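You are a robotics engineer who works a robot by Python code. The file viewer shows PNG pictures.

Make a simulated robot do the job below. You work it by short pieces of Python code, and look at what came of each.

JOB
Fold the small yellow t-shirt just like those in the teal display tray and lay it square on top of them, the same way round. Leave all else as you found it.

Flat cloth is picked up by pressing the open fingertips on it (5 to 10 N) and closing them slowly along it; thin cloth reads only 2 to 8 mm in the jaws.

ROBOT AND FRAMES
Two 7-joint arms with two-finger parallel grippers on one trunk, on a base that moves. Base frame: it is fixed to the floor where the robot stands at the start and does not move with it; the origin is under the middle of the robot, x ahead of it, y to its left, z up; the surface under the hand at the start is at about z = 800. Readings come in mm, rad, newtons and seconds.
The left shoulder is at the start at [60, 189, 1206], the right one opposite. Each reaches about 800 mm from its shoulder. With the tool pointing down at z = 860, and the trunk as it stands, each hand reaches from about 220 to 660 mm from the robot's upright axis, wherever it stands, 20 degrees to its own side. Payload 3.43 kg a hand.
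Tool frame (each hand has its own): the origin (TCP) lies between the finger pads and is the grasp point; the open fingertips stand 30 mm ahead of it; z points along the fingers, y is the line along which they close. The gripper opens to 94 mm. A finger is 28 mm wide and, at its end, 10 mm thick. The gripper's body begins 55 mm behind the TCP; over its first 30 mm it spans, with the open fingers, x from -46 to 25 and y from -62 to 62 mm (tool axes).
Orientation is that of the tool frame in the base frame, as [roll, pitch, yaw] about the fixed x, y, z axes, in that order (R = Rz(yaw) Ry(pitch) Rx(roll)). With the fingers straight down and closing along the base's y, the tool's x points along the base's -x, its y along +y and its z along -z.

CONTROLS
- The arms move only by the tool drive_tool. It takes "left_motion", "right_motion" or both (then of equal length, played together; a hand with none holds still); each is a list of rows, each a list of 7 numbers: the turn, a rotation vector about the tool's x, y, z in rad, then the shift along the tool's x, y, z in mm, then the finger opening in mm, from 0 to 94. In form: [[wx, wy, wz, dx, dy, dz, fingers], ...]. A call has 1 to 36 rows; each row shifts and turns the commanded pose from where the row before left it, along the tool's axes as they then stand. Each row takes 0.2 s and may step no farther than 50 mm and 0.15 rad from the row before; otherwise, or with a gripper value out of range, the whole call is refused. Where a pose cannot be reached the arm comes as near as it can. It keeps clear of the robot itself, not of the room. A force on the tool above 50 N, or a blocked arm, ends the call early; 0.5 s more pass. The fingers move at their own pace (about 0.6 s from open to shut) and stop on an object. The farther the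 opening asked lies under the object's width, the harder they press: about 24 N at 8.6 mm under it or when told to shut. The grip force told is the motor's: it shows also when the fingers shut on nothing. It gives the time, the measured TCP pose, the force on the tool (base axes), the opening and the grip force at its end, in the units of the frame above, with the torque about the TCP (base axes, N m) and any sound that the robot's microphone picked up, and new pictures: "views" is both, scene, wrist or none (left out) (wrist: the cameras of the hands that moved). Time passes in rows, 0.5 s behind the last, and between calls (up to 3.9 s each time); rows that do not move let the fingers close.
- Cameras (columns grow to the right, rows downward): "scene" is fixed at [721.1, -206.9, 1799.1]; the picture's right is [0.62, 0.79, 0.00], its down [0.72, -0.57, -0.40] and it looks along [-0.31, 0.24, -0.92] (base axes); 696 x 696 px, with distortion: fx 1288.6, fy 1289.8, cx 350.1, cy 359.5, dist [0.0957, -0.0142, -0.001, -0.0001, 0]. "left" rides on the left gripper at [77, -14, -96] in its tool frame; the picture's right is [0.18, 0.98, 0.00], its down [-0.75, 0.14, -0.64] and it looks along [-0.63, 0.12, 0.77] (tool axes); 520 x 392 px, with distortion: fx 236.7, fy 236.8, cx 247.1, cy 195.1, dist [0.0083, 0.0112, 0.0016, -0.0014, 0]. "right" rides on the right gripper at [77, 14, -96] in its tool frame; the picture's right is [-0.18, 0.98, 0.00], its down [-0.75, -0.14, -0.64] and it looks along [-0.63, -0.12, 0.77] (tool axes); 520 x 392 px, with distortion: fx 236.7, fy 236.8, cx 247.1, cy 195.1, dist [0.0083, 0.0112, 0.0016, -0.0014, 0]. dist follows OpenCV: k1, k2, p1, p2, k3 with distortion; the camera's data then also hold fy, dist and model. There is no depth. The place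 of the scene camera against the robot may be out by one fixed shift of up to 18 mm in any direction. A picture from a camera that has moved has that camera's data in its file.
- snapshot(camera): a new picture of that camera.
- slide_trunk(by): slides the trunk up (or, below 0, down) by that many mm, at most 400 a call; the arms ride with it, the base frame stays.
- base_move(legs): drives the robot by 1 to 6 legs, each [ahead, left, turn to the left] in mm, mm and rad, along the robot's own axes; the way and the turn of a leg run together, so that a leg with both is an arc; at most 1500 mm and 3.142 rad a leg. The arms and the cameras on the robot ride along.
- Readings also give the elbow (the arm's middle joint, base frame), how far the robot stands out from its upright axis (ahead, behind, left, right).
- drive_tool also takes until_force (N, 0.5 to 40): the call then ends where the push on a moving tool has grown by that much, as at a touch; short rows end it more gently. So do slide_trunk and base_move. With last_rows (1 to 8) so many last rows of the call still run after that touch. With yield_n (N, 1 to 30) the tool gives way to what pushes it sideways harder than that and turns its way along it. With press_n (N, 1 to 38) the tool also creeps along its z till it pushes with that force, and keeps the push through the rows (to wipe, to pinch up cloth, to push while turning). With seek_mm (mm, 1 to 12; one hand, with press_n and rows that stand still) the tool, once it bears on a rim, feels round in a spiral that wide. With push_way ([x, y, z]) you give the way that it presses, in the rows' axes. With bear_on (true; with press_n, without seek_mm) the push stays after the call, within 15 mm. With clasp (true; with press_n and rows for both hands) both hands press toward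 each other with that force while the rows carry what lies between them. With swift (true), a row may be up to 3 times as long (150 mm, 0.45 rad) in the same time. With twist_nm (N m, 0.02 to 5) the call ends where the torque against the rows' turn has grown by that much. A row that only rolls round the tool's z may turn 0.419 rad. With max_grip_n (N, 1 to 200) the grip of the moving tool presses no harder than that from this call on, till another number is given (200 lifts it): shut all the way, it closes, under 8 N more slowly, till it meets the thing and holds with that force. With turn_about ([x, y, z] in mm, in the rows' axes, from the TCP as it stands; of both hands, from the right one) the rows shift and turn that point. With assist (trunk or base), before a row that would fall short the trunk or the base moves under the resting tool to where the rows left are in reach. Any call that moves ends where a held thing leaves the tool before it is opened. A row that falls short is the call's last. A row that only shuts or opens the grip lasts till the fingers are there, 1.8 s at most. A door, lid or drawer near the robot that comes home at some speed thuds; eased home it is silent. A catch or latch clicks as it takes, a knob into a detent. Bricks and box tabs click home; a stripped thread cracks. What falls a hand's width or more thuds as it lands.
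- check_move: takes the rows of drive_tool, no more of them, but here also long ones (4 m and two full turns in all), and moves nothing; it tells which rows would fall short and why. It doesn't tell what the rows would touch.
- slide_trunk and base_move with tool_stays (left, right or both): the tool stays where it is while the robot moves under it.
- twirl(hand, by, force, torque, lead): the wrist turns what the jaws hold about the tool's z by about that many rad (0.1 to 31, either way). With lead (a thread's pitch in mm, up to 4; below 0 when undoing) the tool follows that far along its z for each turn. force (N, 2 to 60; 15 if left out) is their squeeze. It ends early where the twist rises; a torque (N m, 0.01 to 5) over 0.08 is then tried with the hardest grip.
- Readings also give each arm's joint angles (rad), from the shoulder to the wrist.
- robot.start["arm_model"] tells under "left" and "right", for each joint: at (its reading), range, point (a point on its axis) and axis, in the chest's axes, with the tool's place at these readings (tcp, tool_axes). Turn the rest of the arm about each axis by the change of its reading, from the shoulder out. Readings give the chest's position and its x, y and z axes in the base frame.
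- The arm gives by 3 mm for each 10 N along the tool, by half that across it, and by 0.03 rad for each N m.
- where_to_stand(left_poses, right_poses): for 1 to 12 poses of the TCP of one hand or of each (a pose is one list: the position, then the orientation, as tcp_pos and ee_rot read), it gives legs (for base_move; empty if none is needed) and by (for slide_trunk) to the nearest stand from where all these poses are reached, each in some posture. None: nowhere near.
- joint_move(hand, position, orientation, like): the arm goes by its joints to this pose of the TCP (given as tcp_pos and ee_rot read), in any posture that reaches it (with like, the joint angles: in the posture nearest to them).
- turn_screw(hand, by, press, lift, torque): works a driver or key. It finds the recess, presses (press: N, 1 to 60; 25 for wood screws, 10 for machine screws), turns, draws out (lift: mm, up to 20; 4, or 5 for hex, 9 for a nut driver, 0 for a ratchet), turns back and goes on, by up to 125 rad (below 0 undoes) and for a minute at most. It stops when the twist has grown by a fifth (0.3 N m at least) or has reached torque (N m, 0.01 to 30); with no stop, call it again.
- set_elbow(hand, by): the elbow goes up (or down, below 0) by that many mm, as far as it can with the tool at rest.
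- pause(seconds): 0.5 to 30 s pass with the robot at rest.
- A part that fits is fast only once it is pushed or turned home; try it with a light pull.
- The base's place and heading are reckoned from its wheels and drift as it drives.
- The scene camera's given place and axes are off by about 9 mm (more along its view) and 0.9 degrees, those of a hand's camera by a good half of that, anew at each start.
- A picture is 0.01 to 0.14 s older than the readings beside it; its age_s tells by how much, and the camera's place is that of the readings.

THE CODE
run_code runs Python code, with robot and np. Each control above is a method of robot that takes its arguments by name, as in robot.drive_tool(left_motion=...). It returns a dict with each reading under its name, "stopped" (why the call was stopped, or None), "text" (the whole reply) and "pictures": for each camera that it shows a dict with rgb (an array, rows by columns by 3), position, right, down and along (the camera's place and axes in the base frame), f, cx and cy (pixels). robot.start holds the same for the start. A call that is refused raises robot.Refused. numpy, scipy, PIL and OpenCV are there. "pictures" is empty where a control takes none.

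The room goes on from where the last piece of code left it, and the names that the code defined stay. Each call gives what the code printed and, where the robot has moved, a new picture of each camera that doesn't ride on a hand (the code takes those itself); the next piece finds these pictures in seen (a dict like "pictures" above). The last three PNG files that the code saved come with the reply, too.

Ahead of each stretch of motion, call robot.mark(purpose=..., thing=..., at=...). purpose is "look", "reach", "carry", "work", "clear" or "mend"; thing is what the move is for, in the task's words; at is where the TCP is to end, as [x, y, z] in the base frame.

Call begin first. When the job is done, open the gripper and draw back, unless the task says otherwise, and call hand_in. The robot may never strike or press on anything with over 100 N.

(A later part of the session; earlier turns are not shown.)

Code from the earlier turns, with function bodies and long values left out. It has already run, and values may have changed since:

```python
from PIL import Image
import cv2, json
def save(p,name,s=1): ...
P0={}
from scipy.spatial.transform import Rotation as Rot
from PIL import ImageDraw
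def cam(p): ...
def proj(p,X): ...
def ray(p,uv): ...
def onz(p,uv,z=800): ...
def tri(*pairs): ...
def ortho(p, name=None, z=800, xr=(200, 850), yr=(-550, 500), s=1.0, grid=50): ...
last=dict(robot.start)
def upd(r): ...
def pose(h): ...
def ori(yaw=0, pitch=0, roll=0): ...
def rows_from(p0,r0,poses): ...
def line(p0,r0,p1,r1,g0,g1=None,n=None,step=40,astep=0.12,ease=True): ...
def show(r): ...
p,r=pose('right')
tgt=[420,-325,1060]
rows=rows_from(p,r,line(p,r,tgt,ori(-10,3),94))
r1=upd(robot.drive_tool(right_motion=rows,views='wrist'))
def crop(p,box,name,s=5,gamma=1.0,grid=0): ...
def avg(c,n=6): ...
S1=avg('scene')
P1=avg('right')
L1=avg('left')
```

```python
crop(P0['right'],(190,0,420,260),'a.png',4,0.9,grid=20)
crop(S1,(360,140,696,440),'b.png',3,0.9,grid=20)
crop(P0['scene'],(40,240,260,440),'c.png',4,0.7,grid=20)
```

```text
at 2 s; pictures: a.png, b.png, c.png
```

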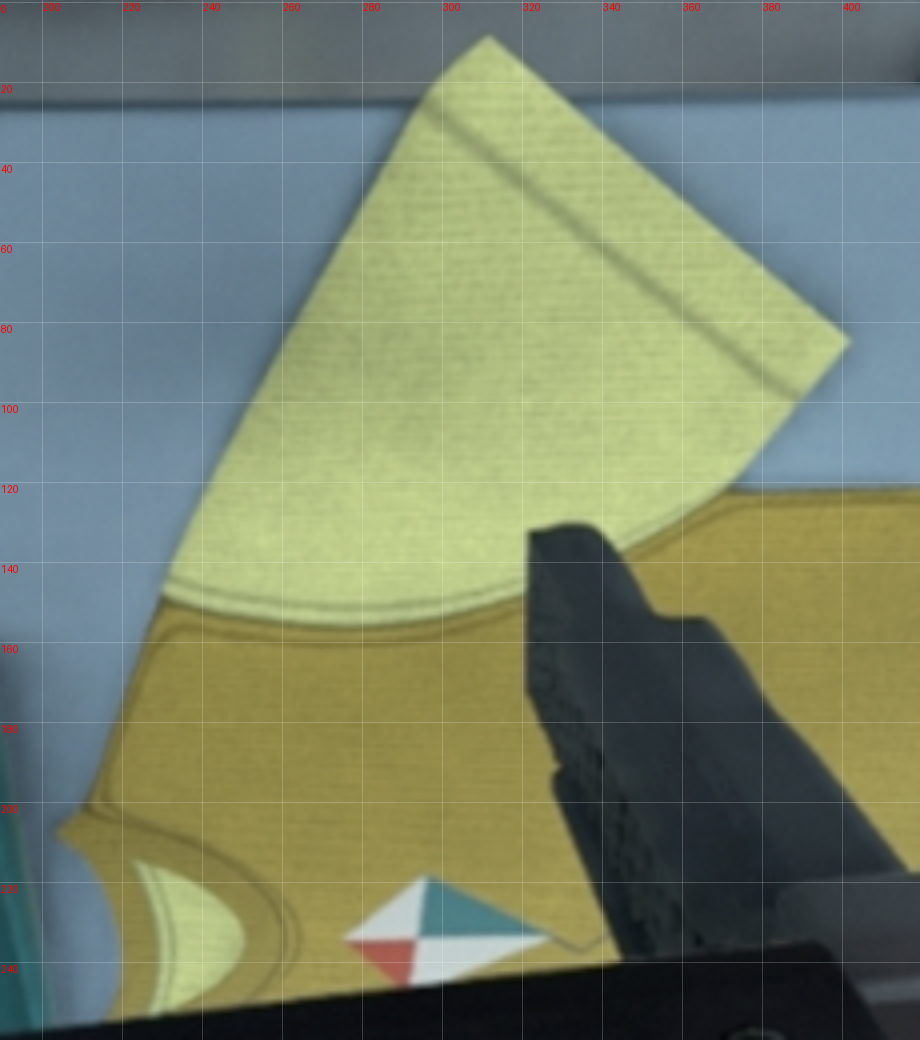

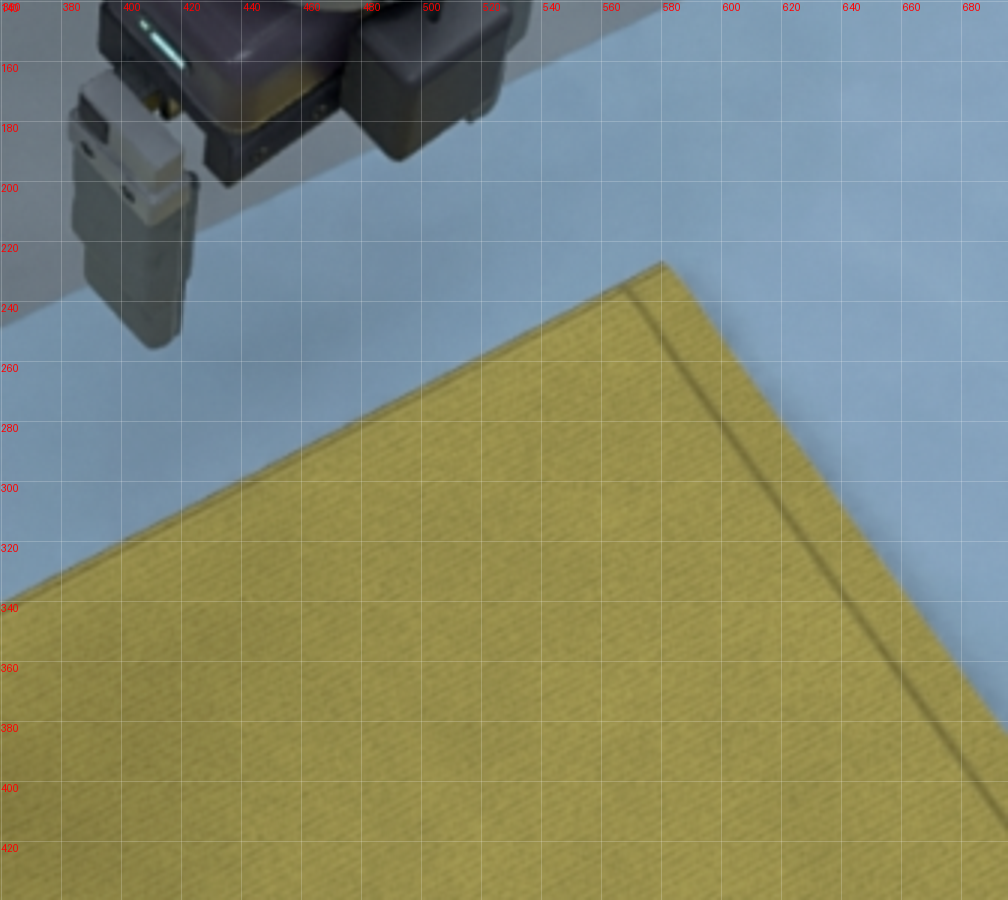

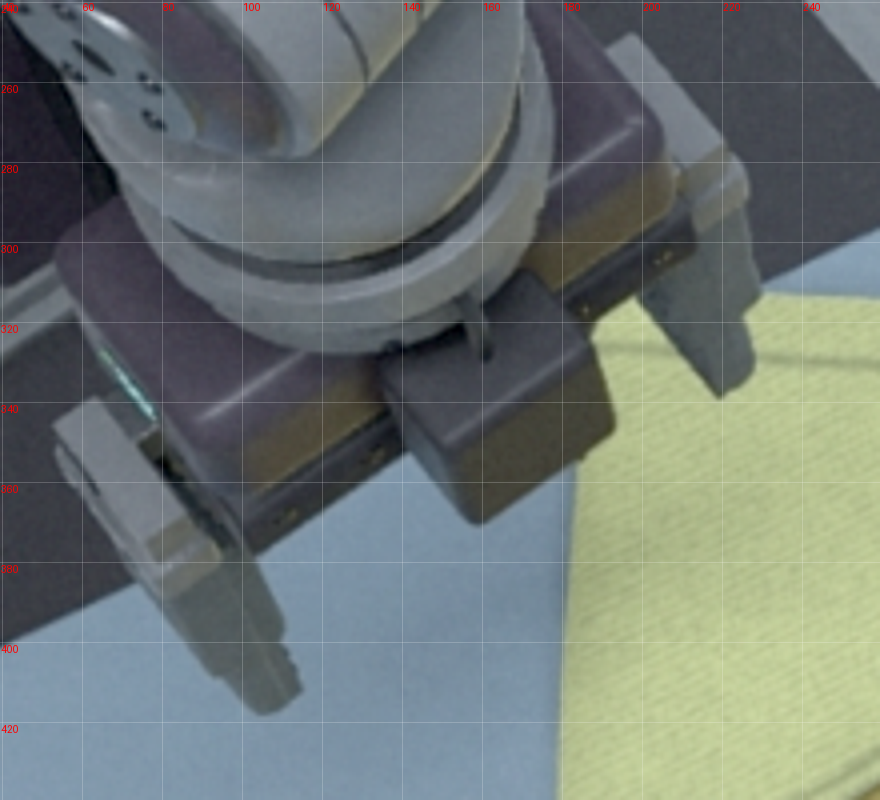

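```python
from scipy.optimize import least_squares
obs={
'S':{'kc':(352.8,563.5),'kt':(322.8,580.5),'kn':(332.8,528.2),'kf':(373.5,599.5),'kb':(407.8,534.2),'pitN':(320.5,359.5),'cuffN':(317.2,316.2),'tipN':(194.2,311.5),'shN':(179.8,465.2),'colN':(180.5,582.8),'npN':(212.8,578.5),'npF':(265.2,677.8),'hemN':(580.8,226.5),'t1':(426.2,535.8),'t2':(429.2,511.8)},
'L':{'kc':(67.8,169.8),'kt':(43.5,163.5),'kn':(64.5,148.5),'kf':(70.5,188.2),'pitN':(120.2,49.8),'cuffN':(138.2,12.5),'hemN':(349.5,135.5),'hemF':(254.5,277.8),'shF':(20.2,225.5)},
'R1':{'kc':(443.9,77.7),'kt':(422.3,82.1),'kn':(454.3,49.9),'kf':(435.3,101.9),'kb':(486.5,68.7),'colN':(351.7,54.5),'colF':(344.7,129.1),'npN':(369.5,58.7),'npF':(360.3,121.7),'pitF':(446.5,167.5),'cuffF':(449.9,182.9),'t1':(492.5,74.1),'t2':(512.1,58.7)},
'R0':{'kc':(294,234),'kt':(275,234),'kn':(296.3,218.3),'kb':(327.5,233.5),'pitN':(371.5,122),'cuffN':(402.5,85),'tipN':(311.8,8),'shN':(230,148.5),'colN':(203,207.5),'npN':(223,214.3)}}
pics={'S':S1,'L':L1,'R1':P1,'R0':P0['right']}
camof={'S':'scene','L':'left','R1':'right','R0':'right'}
def corr(p,x):
    q=dict(p);R,C,K,d=cam(p)
    q['position']=C+R.T@x[:3]
    R2=Rot.from_rotvec(x[3:6]).as_matrix()@R
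    q['right'],q['down'],q['along']=R2
    return q
names=sorted({n for o in obs.values() for n in o})
X0={n:np.mean([onz(pics[k],o[n],803) for k,o in obs.items() if n in o],0) for n in names}
toolp={'L':(np.array(last['left_tcp_pos']),Rot.from_euler('xyz',last['left_ee_rot'])),'R1':(np.array(last['right_tcp_pos']),Rot.from_euler('xyz',last['right_ee_rot']))}
fing={'L':[((1,-1),(162.2,133.5)),((-1,-1),(163.8,172.8)),((1,1),(332.8,161.2)),((-1,1),(315.5,196.8))],
'R1':[((1,1),(321.5,132.3)),((-1,1),(321.5,172)),((1,-1),(164.5,159.3)),((-1,-1),(179.7,191.9))]}
for k in fing:
    for (a,b),uv in fing[k]:
        print(k,uv,proj(pics[k],toolp[k][0]+toolp[k][1].apply([14*a,47*b,30])).round(1))
def unpack(x):
    return {'scene':x[:6],'left':x[6:12],'right':x[12:18]},x[18],x[19:22],x[22:].reshape(-1,2)
def res(x):
    c,z,fg,XY=unpack(x);r=[]
    for k,o in obs.items():
        q=corr(pics[k],c[camof[k]])
        for n,uv in o.items():
            w=0.2 if n=='tipN' else 1
            r+=list(w*(proj(q,[*XY[names.index(n)],z])-uv)/0.8)
    for k in fing:
        q=corr(pics[k],c[camof[k]])
        for (a,b),uv in fing[k]:
            r+=list((proj(q,toolp[k][0]+toolp[k][1].apply([fg[0]*a,fg[1]*b,fg[2]]))-uv)/1.5)
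    r+=list(c['scene'][:3]/12)+list(c['scene'][3:]/0.011)
    for h in('left','right'): r+=list(c[h][:3]/3.5)+list(c[h][3:]/0.007)
    r+=[(z-803)/8,(fg[0]-14)/1,(fg[1]-47)/1,(fg[2]-30)/1.5]
    return np.array(r)
x0=np.r_[np.zeros(18),803,14,47,30,np.array([X0[n][:2] for n in names]).ravel()]
sol=least_squares(res,x0,x_scale='jac');CC,zc,fg,XY=unpack(sol.x)
print('cost',sol.cost,'z',zc,fg);print({k:v.round(4) for k,v in CC.items()})
PT={n:XY[i] for i,n in enumerate(names)}
for n in names:print(n,PT[n].round(1))
```

```text
L (162.2, 133.5) [167.  126.3]
L (163.8, 172.8) [168.3 167.6]
L (332.8, 161.2) [325.4 153.4]
L (315.5, 196.8) [309.3 188.9]
R1 (321.5, 132.3) [326.5 126. ]
R1 (321.5, 172) [325.3 167.5]
R1 (164.5, 159.3) [167.4 153.5]
R1 (179.7, 191.9) [183.9 189.2]
cost 42.53235500271008 z 804.4033832254593 [13.54743105 48.10704665 29.42708756]
{'scene': array([-8.80210e+00,  5.59170e+00, -1.60979e+01,  9.10000e-03,
        4.30000e-03, -4.40000e-03]), 'left': array([-8.0030e-01, -6.6218e+00,  6.4154e+00,  1.8400e-02,  2.5000e-03,
        5.7000e-03]), 'right': array([ 1.5469e+00, -3.6250e-01, -4.8026e+00, -1.6900e-02, -6.7000e-03,
        4.7000e-03])}
colF [ 558.5 -203.7]
colN [ 454.8 -185.7]
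cuffF [744. -24.]
cuffN [340.5  40.3]
hemF [746.8 227.3]
hemN [415.  275.2]
kb [536.2 -20.3]
kc [528.  -69.7]
kf [560.5 -74.9]
kn [495.4 -64.4]
kt [523.6 -96.8]
npF [ 555.3 -177.6]
npN [ 468.5 -163.6]
pitF [700.9 -36.9]
pitN [373.   18.6]
shF [ 658.3 -174.7]
shN [ 375.7 -129.9]
t1 [546.7  -9.9]
t2 [533.    5.2]
tipN [270.5 -39.9]
at 2 s; pictures: none, as the robot has not moved
```

```python
def res(x):
    c,z,fg,XY=unpack(x[:-1]);r=[]
    for k,o in obs.items():
        q=corr(pics[k],c[camof[k]])
        for n,uv in o.items():
            w=0.2 if n=='tipN' else 1
            r+=list(w*(proj(q,[*XY[names.index(n)],z])-uv)/0.8)
    for k in fing:
        q=corr(pics[k],c[camof[k]])
        for (a,b),uv in fing[k]:
            r+=list((proj(q,toolp[k][0]+toolp[k][1].apply([fg[0]*a+x[-1],fg[1]*b,fg[2]]))-uv)/1.5)
    r+=list(c['scene'][:3]/12)+list(c['scene'][3:]/0.011)
    for h in('left','right'): r+=list(c[h][:3]/3.5)+list(c[h][3:]/0.007)
    r+=[(z-803)/8,(fg[0]-14)/3,(fg[1]-47)/1.5,(fg[2]-30)/8,x[-1]/3]
    return np.array(r)
sol=least_squares(res,np.r_[x0,0],x_scale='jac');CC,zc,fg,XY=unpack(sol.x[:-1])
print('cost',sol.cost,'z',zc,fg,sol.x[-1]);print({k:v.round(4) for k,v in CC.items()})
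print(res(sol.x).round(1))
PT={n:XY[i] for i,n in enumerate(names)}
for n in names:print(n,PT[n].round(1))
def cp(p,c): return corr(p,CC[c])
# shirt frame
ax=(PT['hemN']+PT['hemF'])/2-(PT['colN']+PT['colF'])/2;ax/=np.linalg.norm(ax);lat=np.array([ax[1],-ax[0]])
o=(PT['colN']+PT['colF'])/2
print('axis',ax,np.degrees(np.arctan2(lat[1],lat[0])))
for n in names:print(n,round((PT[n]-o)@lat,1),round((PT[n]-o)@ax,1))
q=cp(P1,'right')
st={'kc':(250.8,150.7),'kt':(253.7,168.2),'kb':(246,113.5),'k1':(226.7,153.5),'k2':(276,147),'c1':(231,212.7),'c2':(290,206.3),'nl':(317.5,63),'nr':(156.5,88),'fl':(316,194),'fr':(203,207.5),'nm':(240,63),'ml':(316.5,130),'mr':(180,147)}
for z in(860,870,875,880):
    X={n:onz(q,uv,z)[:2] for n,uv in st.items()}
    print(z,np.linalg.norm(X['k1']-X['k2']),np.linalg.norm(X['kt']-X['kb']),np.linalg.norm(X['c1']-X['c2']))
print(np.linalg.norm(PT['kn']-PT['kf']),np.linalg.norm(PT['kt']-PT['kb']),np.linalg.norm(PT['colN']-PT['colF']))
print(tri((q,(246,77.5)),(cp(P0['right'],'right'),(54.5,249))),tri((q,(236.5,93.5)),(cp(P0['right'],'right'),(49.7,256.3))))
```

```text
cost 41.83115802614244 z 805.600137661644 [13.44869194 48.02011555 27.83184609] 0.3412304593016249
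{'scene': array([-8.91020e+00,  5.35180e+00, -1.71214e+01,  8.90000e-03,
        4.20000e-03, -4.40000e-03]), 'left': array([-7.4480e-01, -5.9162e+00,  5.4339e+00,  1.8500e-02,  2.7000e-03,
        5.7000e-03]), 'right': array([ 1.5063e+00,  2.9380e-01, -5.7361e+00, -1.6700e-02, -6.7000e-03,
        4.6000e-03])}
[ 0.3  0.2 -0.1 -0.   0.3 -0.   0.   0.5 -0.1 -0.5  0.8 -0.9  0.7  1.1
  0.   0.1  0.1  0.  -0.8 -0.4  0.2  0.1 -0.8  0.4 -1.  -0.5 -0.2  0.2
  0.6 -0.3 -0.  -0.4  0.1 -0.1 -0.1  0.2  0.3 -0.6 -1.9  1.1  0.1  1.
  0.4  1.7  0.   0.   0.  -0.   0.1  0.1 -0.2  0.1 -0.2  0.2  0.2 -0.4
 -0.8  0.7  1.3  0.6  0.   0.   1.8  0.9  1.8  0.2  0.   0.   0.   0.
  0.4  0.1 -1.  -0.5 -0.1 -0.4  0.2  0.   0.  -1.1  1.  -0.4  0.3 -0.8
 -0.8 -2.6 -0.  -0.1 -0.1 -0.1 -0.4  0.9 -2.  -1.2  0.2 -1.6  0.5 -0.5
  0.4 -0.5  0.3 -1.2 -0.   1.6 -0.5  0.6 -0.1  0.9  0.   1.3 -0.7  0.4
 -1.4  0.8  0.4 -0.4 -0.2 -1.7  1.6  2.6  0.4  0.8  0.4  0.1 -1.6 -2.4
 -1.   0.7  0.3 -0.2  0.7 -0.3  0.1]
colF [ 558.4 -203.7]
colN [ 454.7 -185.8]
cuffF [744.  -24.1]
cuffN [340.4  40.2]
hemF [746.8 227.3]
hemN [414.9 275.2]
kb [536.2 -20.4]
kc [527.9 -69.7]
kf [560.4 -75. ]
kn [495.4 -64.4]
kt [523.6 -96.8]
npF [ 555.2 -177.6]
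npN [ 468.4 -163.6]
pitF [700.9 -36.9]
pitN [372.9  18.6]
shF [ 658.3 -174.8]
shN [ 375.6 -129.9]
t1 [546.6 -10. ]
t2 [532.9   5.2]
tipN [270.4 -39.9]
axis [0.16438649 0.98639601] -9.461596376837544
colF 52.6 -0.3
colN -52.6 0.3
cuffF 206.1 207.4
cuffN -202.5 204.5
hemF 167.6 455.8
hemN -167.6 448.5
kb 0.5 176.9
kc 0.5 126.8
kf 33.5 127.0
kn -32.5 126.8
kt 0.7 99.4
npF 45.2 24.9
npN -42.7 24.4
pitF 165.7 187.7
pitN -166.9 188.5
shF 146.4 44.6
shN -139.8 42.5
t1 9.2 188.8
t2 -6.9 201.5
tipN -258.4 113.9
860 71.50483289884298 86.49725861621066 105.57270241405125
870 69.09014006887126 83.57627689056623 102.00754972121734
875 67.88279365388541 82.11578602774415 100.22497337480034
880 66.6754472388995 80.65529516492175 98.44239702838345
65.94436468384887 77.45469736315525 105.24777473123412
(array([ 412.92998758, -318.42811363,  882.96830792]), [1.5854969830251702, 1.5854969830249928]) (array([ 425.27397112, -334.59063263,  880.71188964]), [1.2974172065517593, 1.297417206551708])
at 2 s; pictures: none, as the robot has not moved
```

```python
TH=-9.5
RT=Rot.from_euler('z',TH,degrees=True)
def W(u,v,z): return RT.apply([u,v,z])
def T(p): 
    p=np.array(p,float)
    return RT.inv().apply(p if p.shape[-1]==3 else [*p,0])
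def orthoT(p,name=None,z=805,ur=(200,900),vr=(-550,550),s=1.0,grid=50,gamma=1,marks=()):
    us=ur[1]-(np.arange(int((ur[1]-ur[0])*s)))/s;vs=vr[1]-(np.arange(int((vr[1]-vr[0])*s)))/s
    U,V=np.meshgrid(us,vs,indexing='ij')
    X=RT.apply(np.stack([U,V,np.full_like(U,z)],-1).reshape(-1,3)).reshape(*U.shape,3)
    uv=proj(p,X).astype(np.float32)
    im=cv2.remap(p['rgb'],uv[...,0],uv[...,1],cv2.INTER_CUBIC)
    if gamma!=1: im=(255*(im/255.)**gamma).astype(np.uint8)
    I=Image.fromarray(im)
    d=ImageDraw.Draw(I,'RGBA')
    if grid:
        for x in range(int(np.ceil(ur[0]/grid))*grid,ur[1],grid):
            v=(ur[1]-x)*s;d.line([(0,v),(I.width,v)],fill=(255,255,255,60));d.text((2,v),str(x),fill=(255,60,60,255))
        for y in range(int(np.ceil(vr[0]/grid))*grid,vr[1],grid):
            u=(vr[1]-y)*s;d.line([(u,0),(u,I.height)],fill=(255,255,255,60));d.text((u+1,2),str(y),fill=(255,60,60,255))
    for m in marks:
        a=(vr[1]-m[1])*s;b=(ur[1]-m[0])*s;d.ellipse([a-3,b-3,a+3,b+3],outline=(255,0,255,255))
    if name:I.save(name)
    return I
for n in names:print(n,T(PT[n])[:2].round(1))
for n,uv in st.items():print(n,T(onz(q,uv,878)).round(1))
orthoT(q,'a.png',z=878,ur=(380,720),vr=(-420,-120),s=3,grid=20)
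orthoT(q,'b.png',z=800,ur=(330,1000),vr=(-600,150),s=1.4)
orthoT(cp(L1,'left'),'c.png',z=800,ur=(250,900),vr=(-100,900),s=1.1)
```

```text
colF [ 584.4 -108.8]
colN [ 479.1 -108.2]
cuffF [737.7  99.1]
cuffN [329.1  95.9]
hemF [699.1 347.4]
hemN [363.8 339.9]
kb [532.2  68.4]
kc [532.2  18.4]
kf [565.1  18.5]
kn [499.2  18.3]
kt [532.4  -9. ]
npF [576.9 -83.5]
npN [489.  -84.1]
pitF [697.3  79.3]
pitN [364.7  79.9]
shF [678.2 -63.8]
shN [391.9 -66.1]
t1 [540.8  80.4]
t2 [524.8  93.1]
tipN [273.3   5.3]
kc [ 551.3 -257.7  878. ]
kt [ 580.5 -258.6  878. ]
kb [ 499.4 -254.5  878. ]
k1 [ 549.4 -290.7  878. ]
k2 [ 552.1 -223.6  878. ]
c1 [ 663.6 -311.2  878. ]
c2 [ 667.9 -212.1  878. ]
nl [ 460.  -170.3  878. ]
nr [ 452.4 -347.   878. ]
fl [ 648.5 -169.9  878. ]
fr [ 642.5 -353.5  878. ]
nm [ 444.9 -250.6  878. ]
ml [ 537.4 -170.4  878. ]
mr [ 527.9 -349.   878. ]
at 2 s; pictures: a.png, b.png, c.png
```

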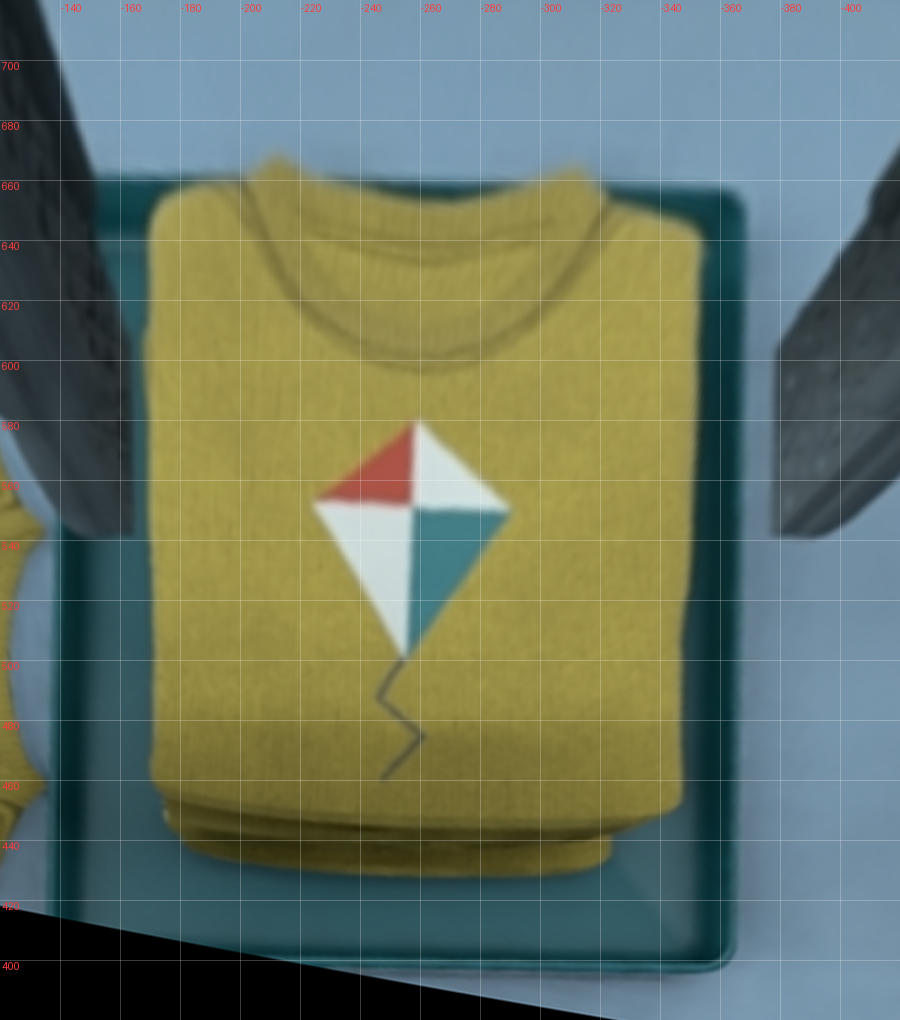

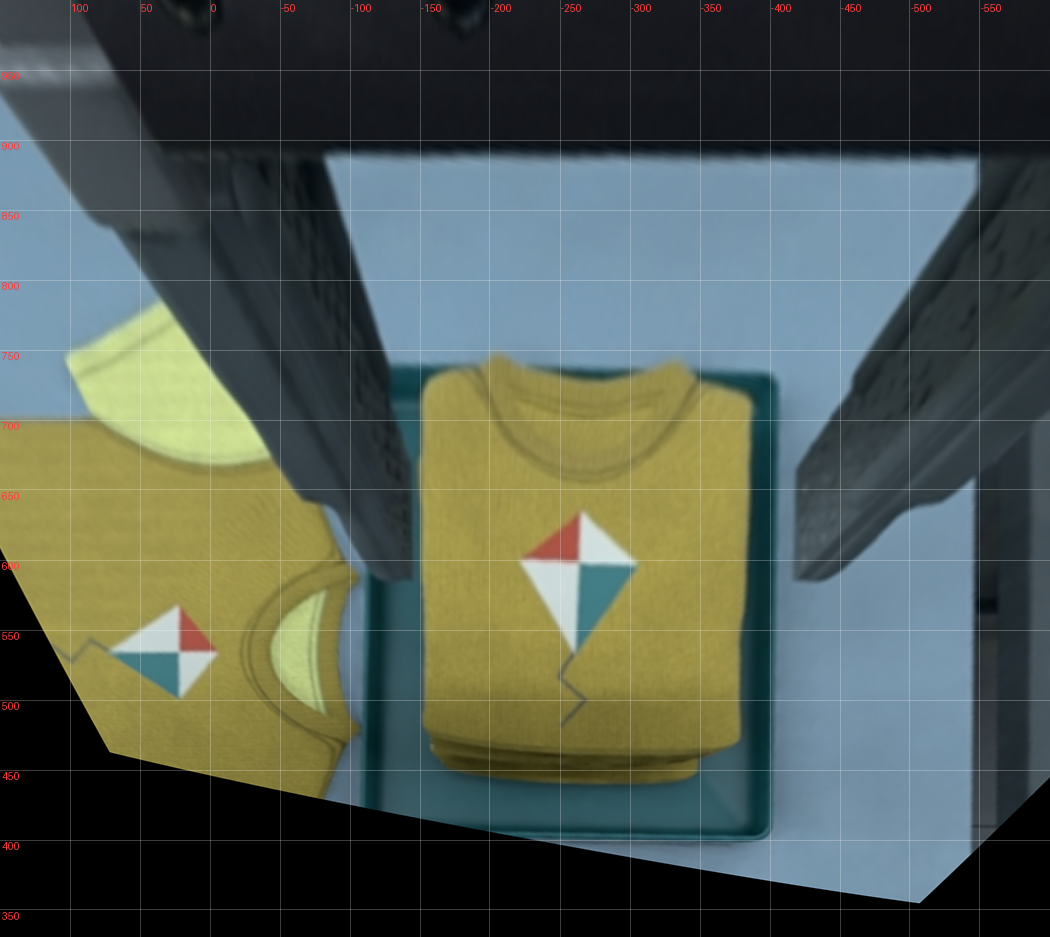

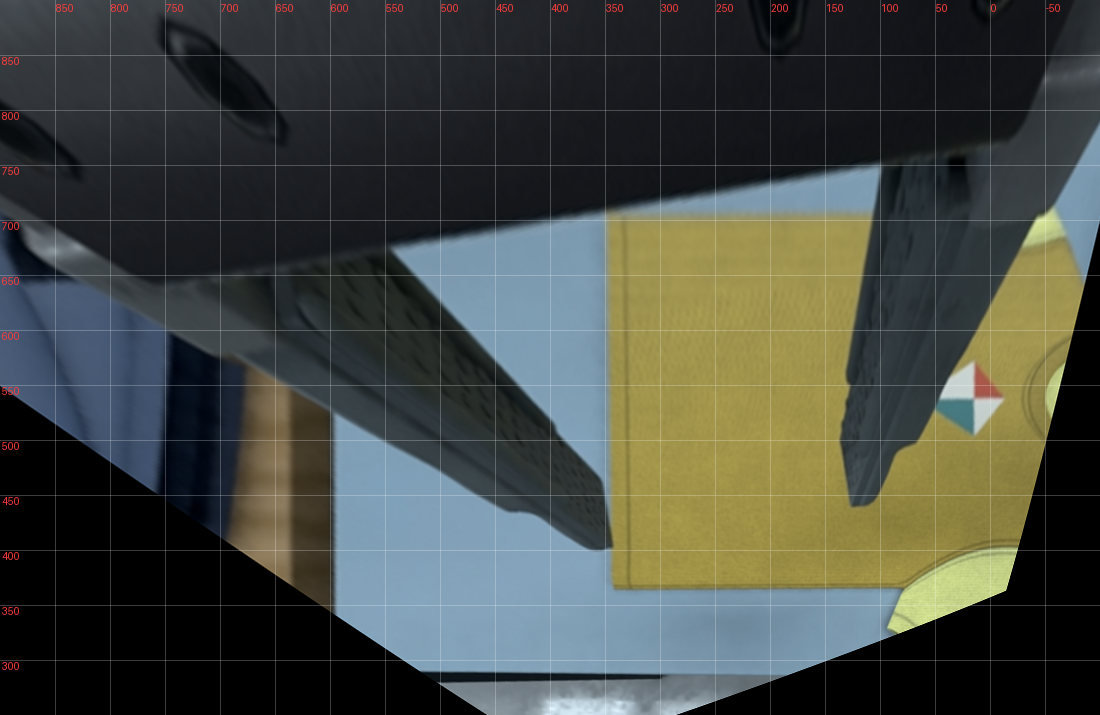

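```python
Sc=cp(S1,'scene')
for z in(150,250,350):
    print(z,[onz(Sc,uv,z)[:2].round() for uv in[(192,226),(28,335),(170,178),(205,190),(295,280),(0,350),(38,400)]])
for z in(30,700,760):
    print(z,[T(onz(cp(L1,'left'),uv,z))[:2].round() for uv in[(363,50),(519,120)]],[T(onz(cp(P0['right'],'right'),uv,z))[:2].round() for uv in[(118,17),(40,23),(423,13),(519,12),(460,3)]])
Lp=[[*W(622,322,828),*ori(TH-90).as_euler('xyz')],[*W(690,322,1160),*(RT*Rot.from_euler('y',-50,degrees=True)*ori(-90)).as_euler('xyz')],[*W(345,322,840),*(RT*Rot.from_euler('y',-10,degrees=True)*ori(-90)).as_euler('xyz')]]
Rp=[[*W(622,-55,828),*ori(TH+90).as_euler('xyz')],[*W(690,-55,1160),*(RT*Rot.from_euler('y',-50,degrees=True)*ori(90)).as_euler('xyz')],[*W(345,-55,840),*(RT*Rot.from_euler('y',-10,degrees=True)*ori(90)).as_euler('xyz')]]
Lp=[[float(a) for a in p] for p in Lp];Rp=[[float(a) for a in p] for p in Rp]
print(robot.where_to_stand(left_poses=Lp,right_poses=Rp)['text'])
crop(P0['right'],(0,0,520,60),'a.png',2,0.6)
crop(S1,(0,0,330,430),'b.png',2,0.6)
```

```text
150 [array([-139.,  156.]), array([-141., -126.]), array([-225.,  178.]), array([-176.,  206.]), array([ 24., 220.]), array([-145., -168.]), array([ -50., -168.])]
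250 [array([-87., 133.]), array([ -89., -131.]), array([-168.,  154.]), array([-122.,  181.]), array([ 66., 194.]), array([ -93., -172.]), array([  -3., -171.])]
350 [array([-35., 111.]), array([ -37., -137.]), array([-111.,  130.]), array([-68., 155.]), array([108., 167.]), array([ -41., -175.]), array([  43., -174.])]
30 [array([293., 644.]), array([ 291., 1458.])] [array([ 301., -479.]), array([ 318., -744.]), array([314., 546.]), array([329., 852.]), array([295., 652.])]
700 [array([286., 344.]), array([285., 632.])] [array([ 280., -191.]), array([ 285., -280.]), array([284., 154.]), array([289., 256.]), array([278., 189.])]
760 [array([285., 318.]), array([285., 558.])] [array([ 278., -165.]), array([ 282., -239.]), array([281., 118.]), array([286., 203.]), array([276., 148.])]
legs: [[300.0, 0.0, 0.0]]
by: 200.0
at 2 s; pictures: scene, a.png, b.png
```

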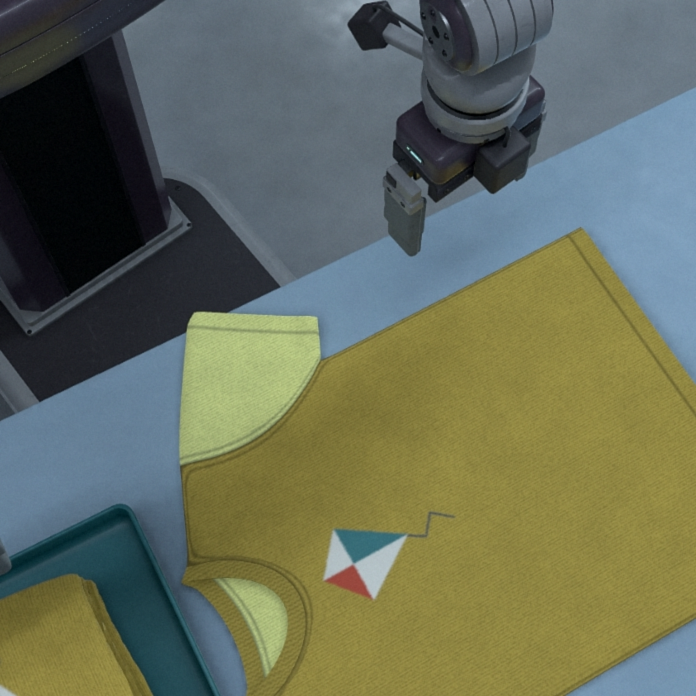

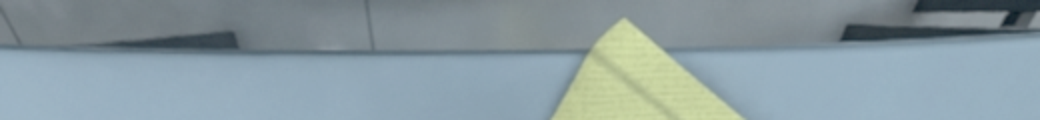

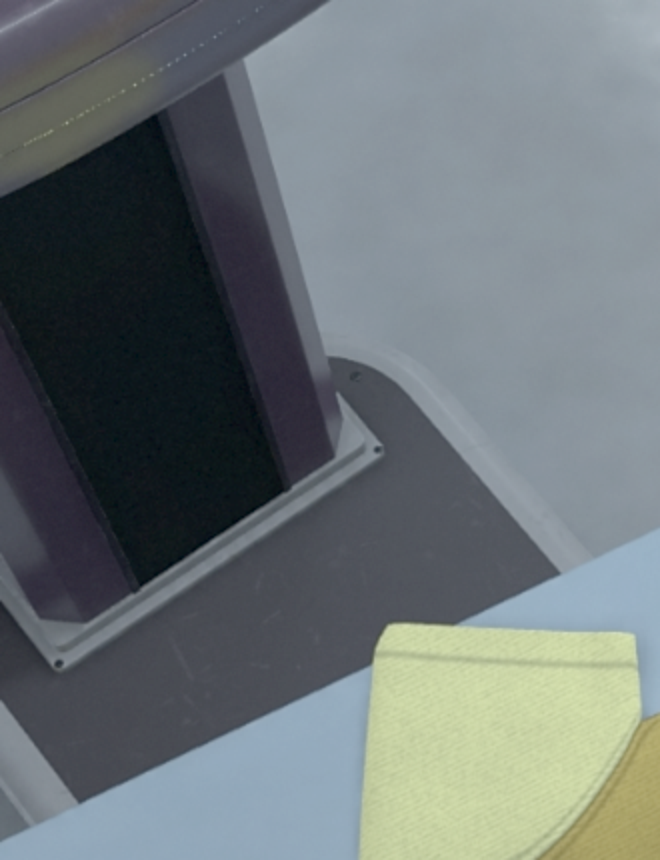

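```python
AM=robot.start['arm_model']
def fk(h,qj):
    m=AM[h];R=np.eye(3);t=np.zeros(3);pts=[]
    for i in range(7):
        a=np.array(m['axis'][i]);a/=np.linalg.norm(a);p=np.array(m['point'][i])
        pts.append(R@p+t)
        Ri=Rot.from_rotvec(a*(qj[i]-m['at'][i])).as_matrix()
        t=R@(p-Ri@p)+t;R=R@Ri
    return R@np.array(m['tcp'])+t,Rot.from_matrix(R@np.array(m['tool_axes']).T),np.array(pts)
print(fk('right',last['right_joint angles'])[0]+last['chest position'],last['right_tcp_pos'],last['chest position'])
def ik(h,p,r,chest,q0=None):
    # p,r in frame of chest axes, chest position given
    m=AM[h];lo,hi=np.array(m['range']).T
    q0=np.array(m['at'] if q0 is None else q0)
    def f(q):
        a,b,_=fk(h,q)
        return np.r_[a+chest-p,200*(b*r.inv()).as_rotvec(),0.3*(q-q0)]
    s=least_squares(f,np.clip(q0,lo+.03,hi-.03),bounds=(lo+.02,hi-.02))
    return s.x,np.linalg.norm(s.fun[:6])
def oT(yaw,tilt=0,side=0):
    # table frame orientation: yaw of the hand, then fingers tipped toward +u by tilt, toward +v by side
    return Rot.from_euler('x',side,degrees=True)*Rot.from_euler('y',-tilt,degrees=True)*ori(yaw)
for chest in([80,60,1206],[120,60,1206],[120,60,1300]):
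    print(chest)
    for h,v,yw in(('left',322,-90),('right',-55,90)):
        q=None
        for u,z,t in[(622,828,0),(640,1000,20),(690,1160,30),(690,1160,50),(520,1000,30),(345,840,0),(345,840,20),(345,840,40)]:
            q,e=ik(h,np.array([u,v,z]),oT(yw,t),np.array(chest),q)
            print('  ',h,u,z,t,round(e,1),q.round(2))
```

```text
[ 418.18036026 -325.56855791 1060.92313578] [420.1, -325.6, 1059.9] [1.9, -0.7, 1205.7]
[80, 60, 1206]
   left 622 828 0 0.0 [ 0.15  1.25  0.2   1.11 -0.    0.58 -1.72]
   left 640 1000 20 0.0 [ 0.17  0.69  0.28  1.54  0.2   0.29 -1.92]
   left 690 1160 30 0.0 [ 0.16  0.54  0.13  1.45  0.16  0.52 -1.85]
   left 690 1160 50 0.0 [ 0.18 -0.02  1.12  1.03  0.77  0.2  -2.45]
   left 520 1000 30 0.0 [ 0.26 -0.29  1.48  1.39  1.13  0.14 -2.92]
   left 345 840 0 0.0 [ 0.34  0.19  1.46  1.49  1.07 -0.   -2.98]
   left 345 840 20 55.1 [ 0.37 -0.01  1.64  1.41  1.05  0.04 -2.98]
   left 345 840 40 118.9 [ 0.36 -0.1   1.64  1.43  1.08  0.05 -2.98]
   right 622 828 0 0.0 [-0.15  1.26  0.2   1.11  0.    0.58 -1.42]
   right 640 1000 20 0.0 [-0.17  0.69  0.28  1.54 -0.2   0.29 -1.22]
   right 690 1160 30 0.0 [-0.16  0.54  0.13  1.45 -0.16  0.52 -1.29]
   right 690 1160 50 0.0 [-0.19 -0.02  1.12  1.03 -0.77  0.2  -0.69]
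   right 520 1000 30 0.0 [-0.26 -0.29  1.48  1.39 -1.13  0.14 -0.22]
   right 345 840 0 0.0 [-0.34  0.19  1.46  1.49 -1.07 -0.   -0.16]
   right 345 840 20 0.0 [-0.5   0.29  1.42  1.71  0.29 -0.61 -1.34]
   right 345 840 40 0.0 [-0.78  0.38  1.62  1.58  0.55 -1.05 -1.22]
[120, 60, 1206]
   left 622 828 0 0.0 [ 0.16  1.12  0.3   1.29 -0.    0.43 -1.73]
   left 640 1000 20 0.0 [ 0.18  0.52  0.44  1.64  0.31  0.21 -2.05]
   left 690 1160 30 0.0 [ 0.18  0.35  0.27  1.57  0.2   0.45 -1.91]
   left 690 1160 50 0.0 [ 0.2  -0.26  1.32  1.07  0.83  0.21 -2.52]
   left 520 1000 30 14.6 [ 0.28 -0.29  1.34  1.6   1.17  0.13 -2.98]
   left 345 840 0 0.0 [ 0.41  0.02  1.64  1.52  0.01 -0.04 -2.  ]
   left 345 840 20 0.0 [ 0.65  0.12  1.64  1.69 -0.37 -0.61 -1.89]
   left 345 840 40 0.0 [ 1.13  0.41  1.64  1.62 -0.75 -1.02 -2.14]
   right 622 828 0 0.0 [-0.17  1.13  0.3   1.29  0.    0.43 -1.41]
   right 640 1000 20 0.0 [-0.19  0.52  0.44  1.64 -0.31  0.21 -1.09]
   right 690 1160 30 0.0 [-0.18  0.35  0.26  1.57 -0.21  0.45 -1.23]
   right 690 1160 50 0.0 [-0.21 -0.26  1.32  1.07 -0.83  0.21 -0.62]
   right 520 1000 30 0.0 [-0.3  -0.29  1.33  1.69 -2.07  0.17  0.76]
   right 345 840 0 2.2 [-0.43  0.02  1.64  1.52 -2.84  0.03  1.7 ]
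   right 345 840 20 0.0 [-0.65  0.12  1.64  1.69 -2.77  0.61  1.89]
   right 345 840 40 8.7 [-1.18  0.37  1.64  1.61 -2.31  0.94  2.11]
[120, 60, 1300]
   left 622 828 0 0.0 [ 0.16  1.45  0.23  1.06 -0.    0.4  -1.73]
   left 640 1000 20 0.0 [ 0.18  0.55  0.92  1.2   0.46  0.14 -2.2 ]
   left 690 1160 30 0.0 [ 0.18  0.29  0.75  1.31  0.32  0.29 -2.03]
   left 690 1160 50 4.1 [ 0.2  -0.17  1.64  0.79  1.28  0.16 -2.98]
   left 520 1000 30 29.8 [ 0.26 -0.11  1.64  1.21  1.18  0.09 -2.98]
   left 345 840 0 0.0 [ 0.41  0.54  1.64  1.13  0.   -0.16 -1.99]
   left 345 840 20 0.0 [ 0.65  0.65  1.64  1.24 -0.33 -0.7  -1.94]
   left 345 840 40 0.0 [ 1.13  0.9   1.64  1.13 -0.75 -1.01 -2.13]
   right 622 828 0 0.0 [-0.17  1.45  0.23  1.06  0.    0.4  -1.41]
   right 640 1000 20 0.0 [-0.19  0.55  0.92  1.2  -0.46  0.14 -0.94]
   right 690 1160 30 0.0 [-0.18  0.29  0.75  1.31 -0.32  0.29 -1.11]
   right 690 1160 50 0.0 [-0.21 -0.18  1.64  0.81 -1.53  0.16  0.09]
   right 520 1000 30 0.0 [-0.3  -0.1   1.64  1.33 -2.56  0.27  1.27]
   right 345 840 0 8.8 [-0.46  0.54  1.64  1.11 -2.84  0.13  1.73]
   right 345 840 20 0.0 [-0.66  0.65  1.64  1.24 -2.81  0.7   1.94]
   right 345 840 40 8.7 [-1.2   0.88  1.64  1.11 -2.3   0.94  2.11]
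at 2 s; pictures: none, as the robot has not moved
```

```python
robot.mark(purpose='reach',thing='small yellow t-shirt',at=[float(a) for a in W(625,-55,828)])
r=upd(robot.base_move(legs=[[90,63,-0.168]]));show(r);print(r['robot x, y, heading'],r['chest position'],r['stands out'])
L2=avg('left',3);R2=avg('right',3)
mk=[T(PT[n]) for n in names]
orthoT(cp(L2,'left'),'a.png',ur=(250,900),vr=(-200,500),s=1.4,marks=mk)
orthoT(cp(R2,'right'),'b.png',ur=(250,1000),vr=(-550,200),s=1.3,marks=mk)
```

```text
left [499.0, 131.7, 977.6] [3.141, -0.007, 2.967] F [0.0, 0.2, 0.5] w 94.1 0.0
right [453.8, -338.6, 1059.9] [3.14, 0.052, 2.801] F [0.3, 0.1, 0.0] w 94.1 0.0
t 4.2 stopped None
[95.2, 60.1, -0.167] [97.0, 52.8, 1205.7] [460.0, 260.0, 260.0, 390.0]
at 4 s; pictures: scene, a.png, b.png
```

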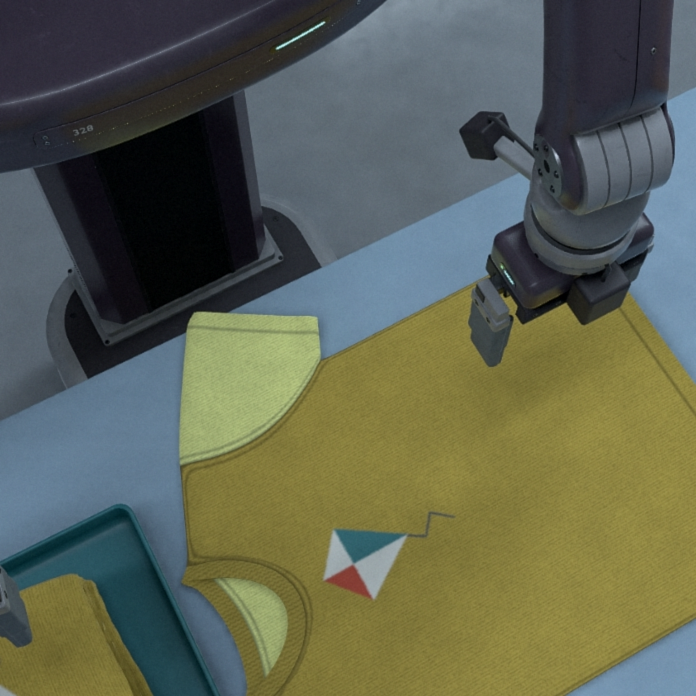

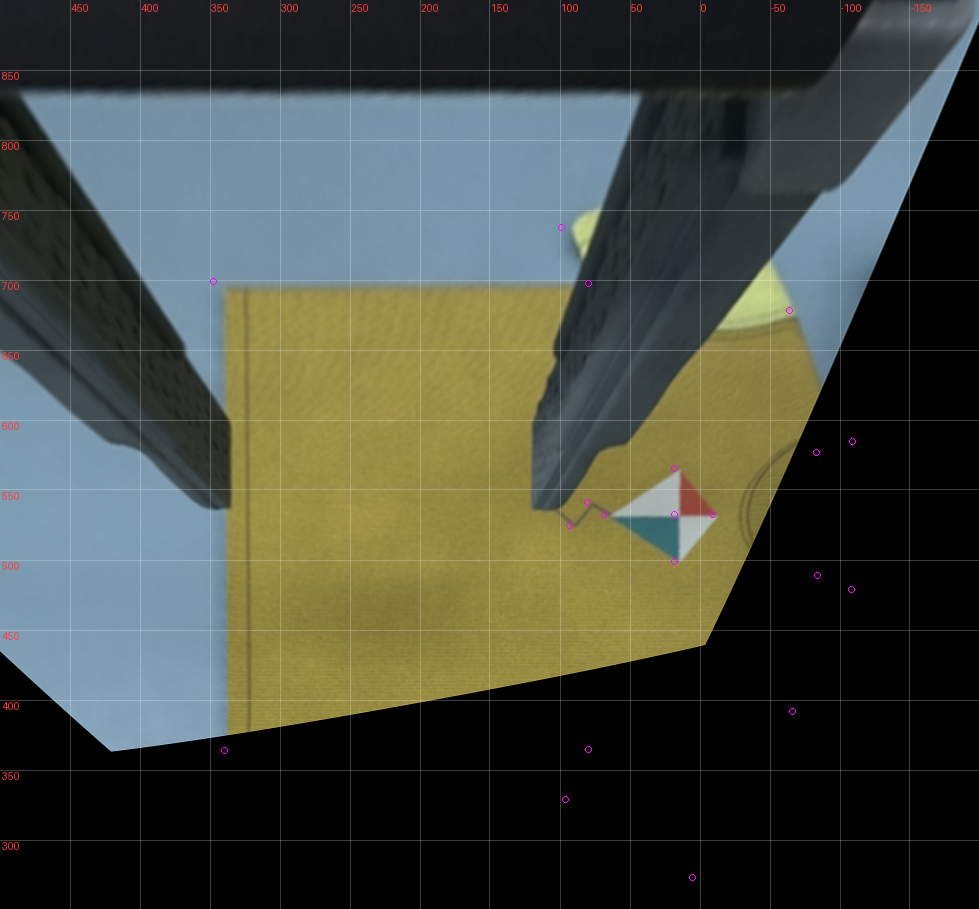

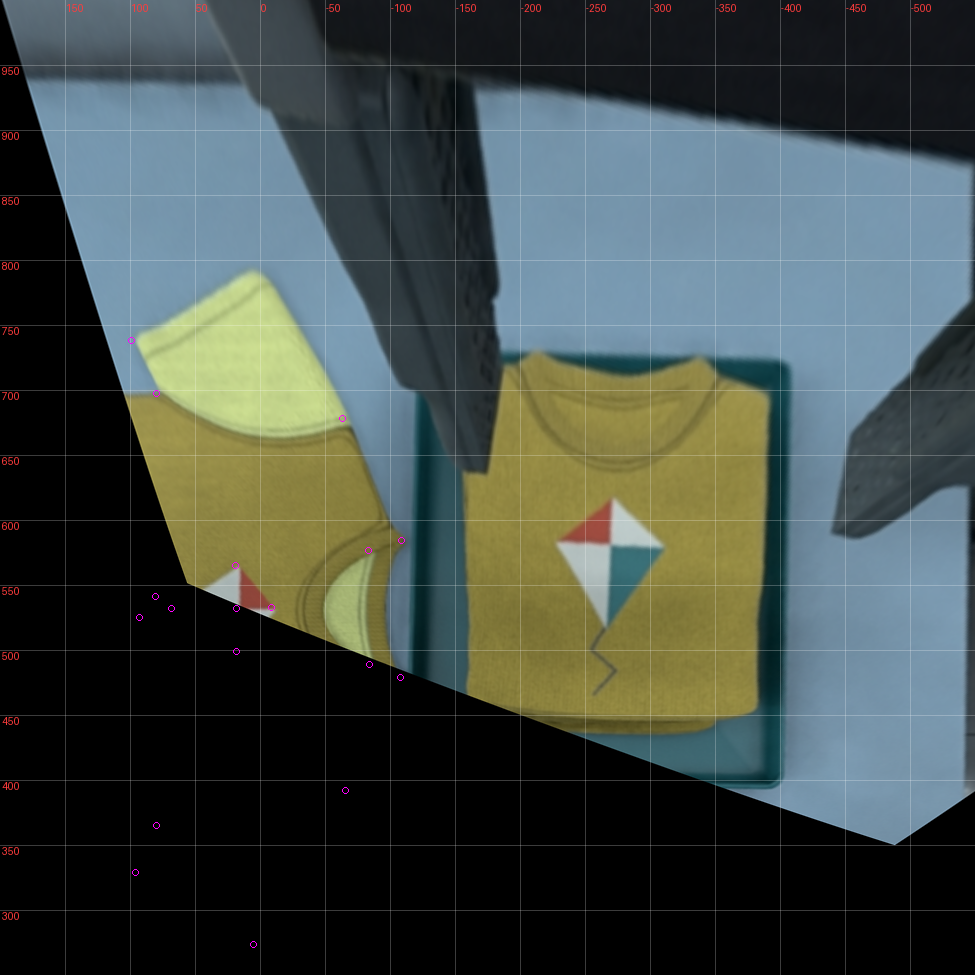

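```python
def poseT(h):
    p,r=pose(h);return RT.inv().apply(p),RT.inv()*r
def lineT(h,p1,r1,g1,n=None,g0=None,**k):
    p,r=poseT(h)
    return line(p,r,p1,r1,last[h+'_grip_width'] if g0 is None else g0,g1,n=n,**k)
def rowsT(h,poses):
    p,r=poseT(h)
    rows=rows_from(p,r,poses)
    for x in rows:x[6]=float(np.clip(x[6],0,94))
    return rows
def chk(L=None,R=None):
    a={}
    if L:a['left_motion']=rowsT('left',L)
    if R:a['right_motion']=rowsT('right',R)
    for k,v in a.items():
        v=np.array(v);print(k,len(v),'max step',np.linalg.norm(v[:,3:6],axis=1).max().round(1),np.linalg.norm(v[:,:3],axis=1).max().round(3))
    t=robot.check_move(**a)['text'];print(t);return t
def showT(r=None):
    for h in('left','right'):
        p,q=poseT(h)
        print(h,p.round(1),'z',q.apply([0,0,1]).round(2),'y',q.apply([0,1,0]).round(2),'F',RT.inv().apply(last[h+'_contact_force']).round(1),'w',last[h+'_grip_width'],last[h+'_finger_force'],'q',np.round(last[h+'_joint angles'],2))
    print('t',last['time_s'],'stopped',last['stopped'],'chest',last['chest position'])
def go(L=None,R=None,**k):
    a={}
    if L:a['left_motion']=rowsT('left',L)
    if R:a['right_motion']=rowsT('right',R)
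    r=upd(robot.drive_tool(**a,**k));showT();return r
def mark(p,thing,at): robot.mark(purpose=p,thing=thing,at=[float(a) for a in W(*at)])
SH='small yellow t-shirt'
L=lineT('left',[624,318,885],oT(-90),56,n=16);R=lineT('right',[624,-58,885],oT(90),56,n=16)
# the right hand stays high while it is over the stack
p0=poseT('right')[0]
R=[(np.array([p[0],p[1],p0[2]+(885-p0[2])*((p[1]-p0[1])/(-58-p0[1]))**2]),r,g) for p,r,g in R]
t=chk(L,R)
if 'every row' in t:
    mark('reach',SH,[624,-58,830]);r=go(L,R)
    L3=avg('left',3);R3=avg('right',3)
    save(L3,'a.png',2);save(R3,'b.png',2)
    A=orthoT(cp(L3,'left'),None,ur=(480,800),vr=(150,400),s=2,marks=[(624,318)]);B=orthoT(cp(R3,'right'),None,ur=(480,800),vr=(-140,110),s=2,marks=[(624,-58)])
    Image.fromarray(np.hstack([A,B])).save('c.png')
```

```text
left_motion 16 max step 16.2 0.122
right_motion 16 max step 24.7 0.136
every row is in reach
left [623.5 318.5 885.6] z [-0. -0. -1.] y [ 1.  0. -0.] F [-0.   0.3  0. ] w 57.0 0.0 q [ 0.13  1.03  0.28  1.24  0.    0.59 -1.7 ]
right [623.7 -57.1 884.8] z [ 0. -0. -1.] y [-1.  0. -0.] F [0.3 0.2 0.2] w 57.0 0.0 q [-0.14  1.03  0.28  1.23 -0.    0.6  -1.44]
t 8.4 stopped None chest [98.5, 53.6, 1205.7]
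at 8 s; pictures: scene, a.png, b.png, c.png
```

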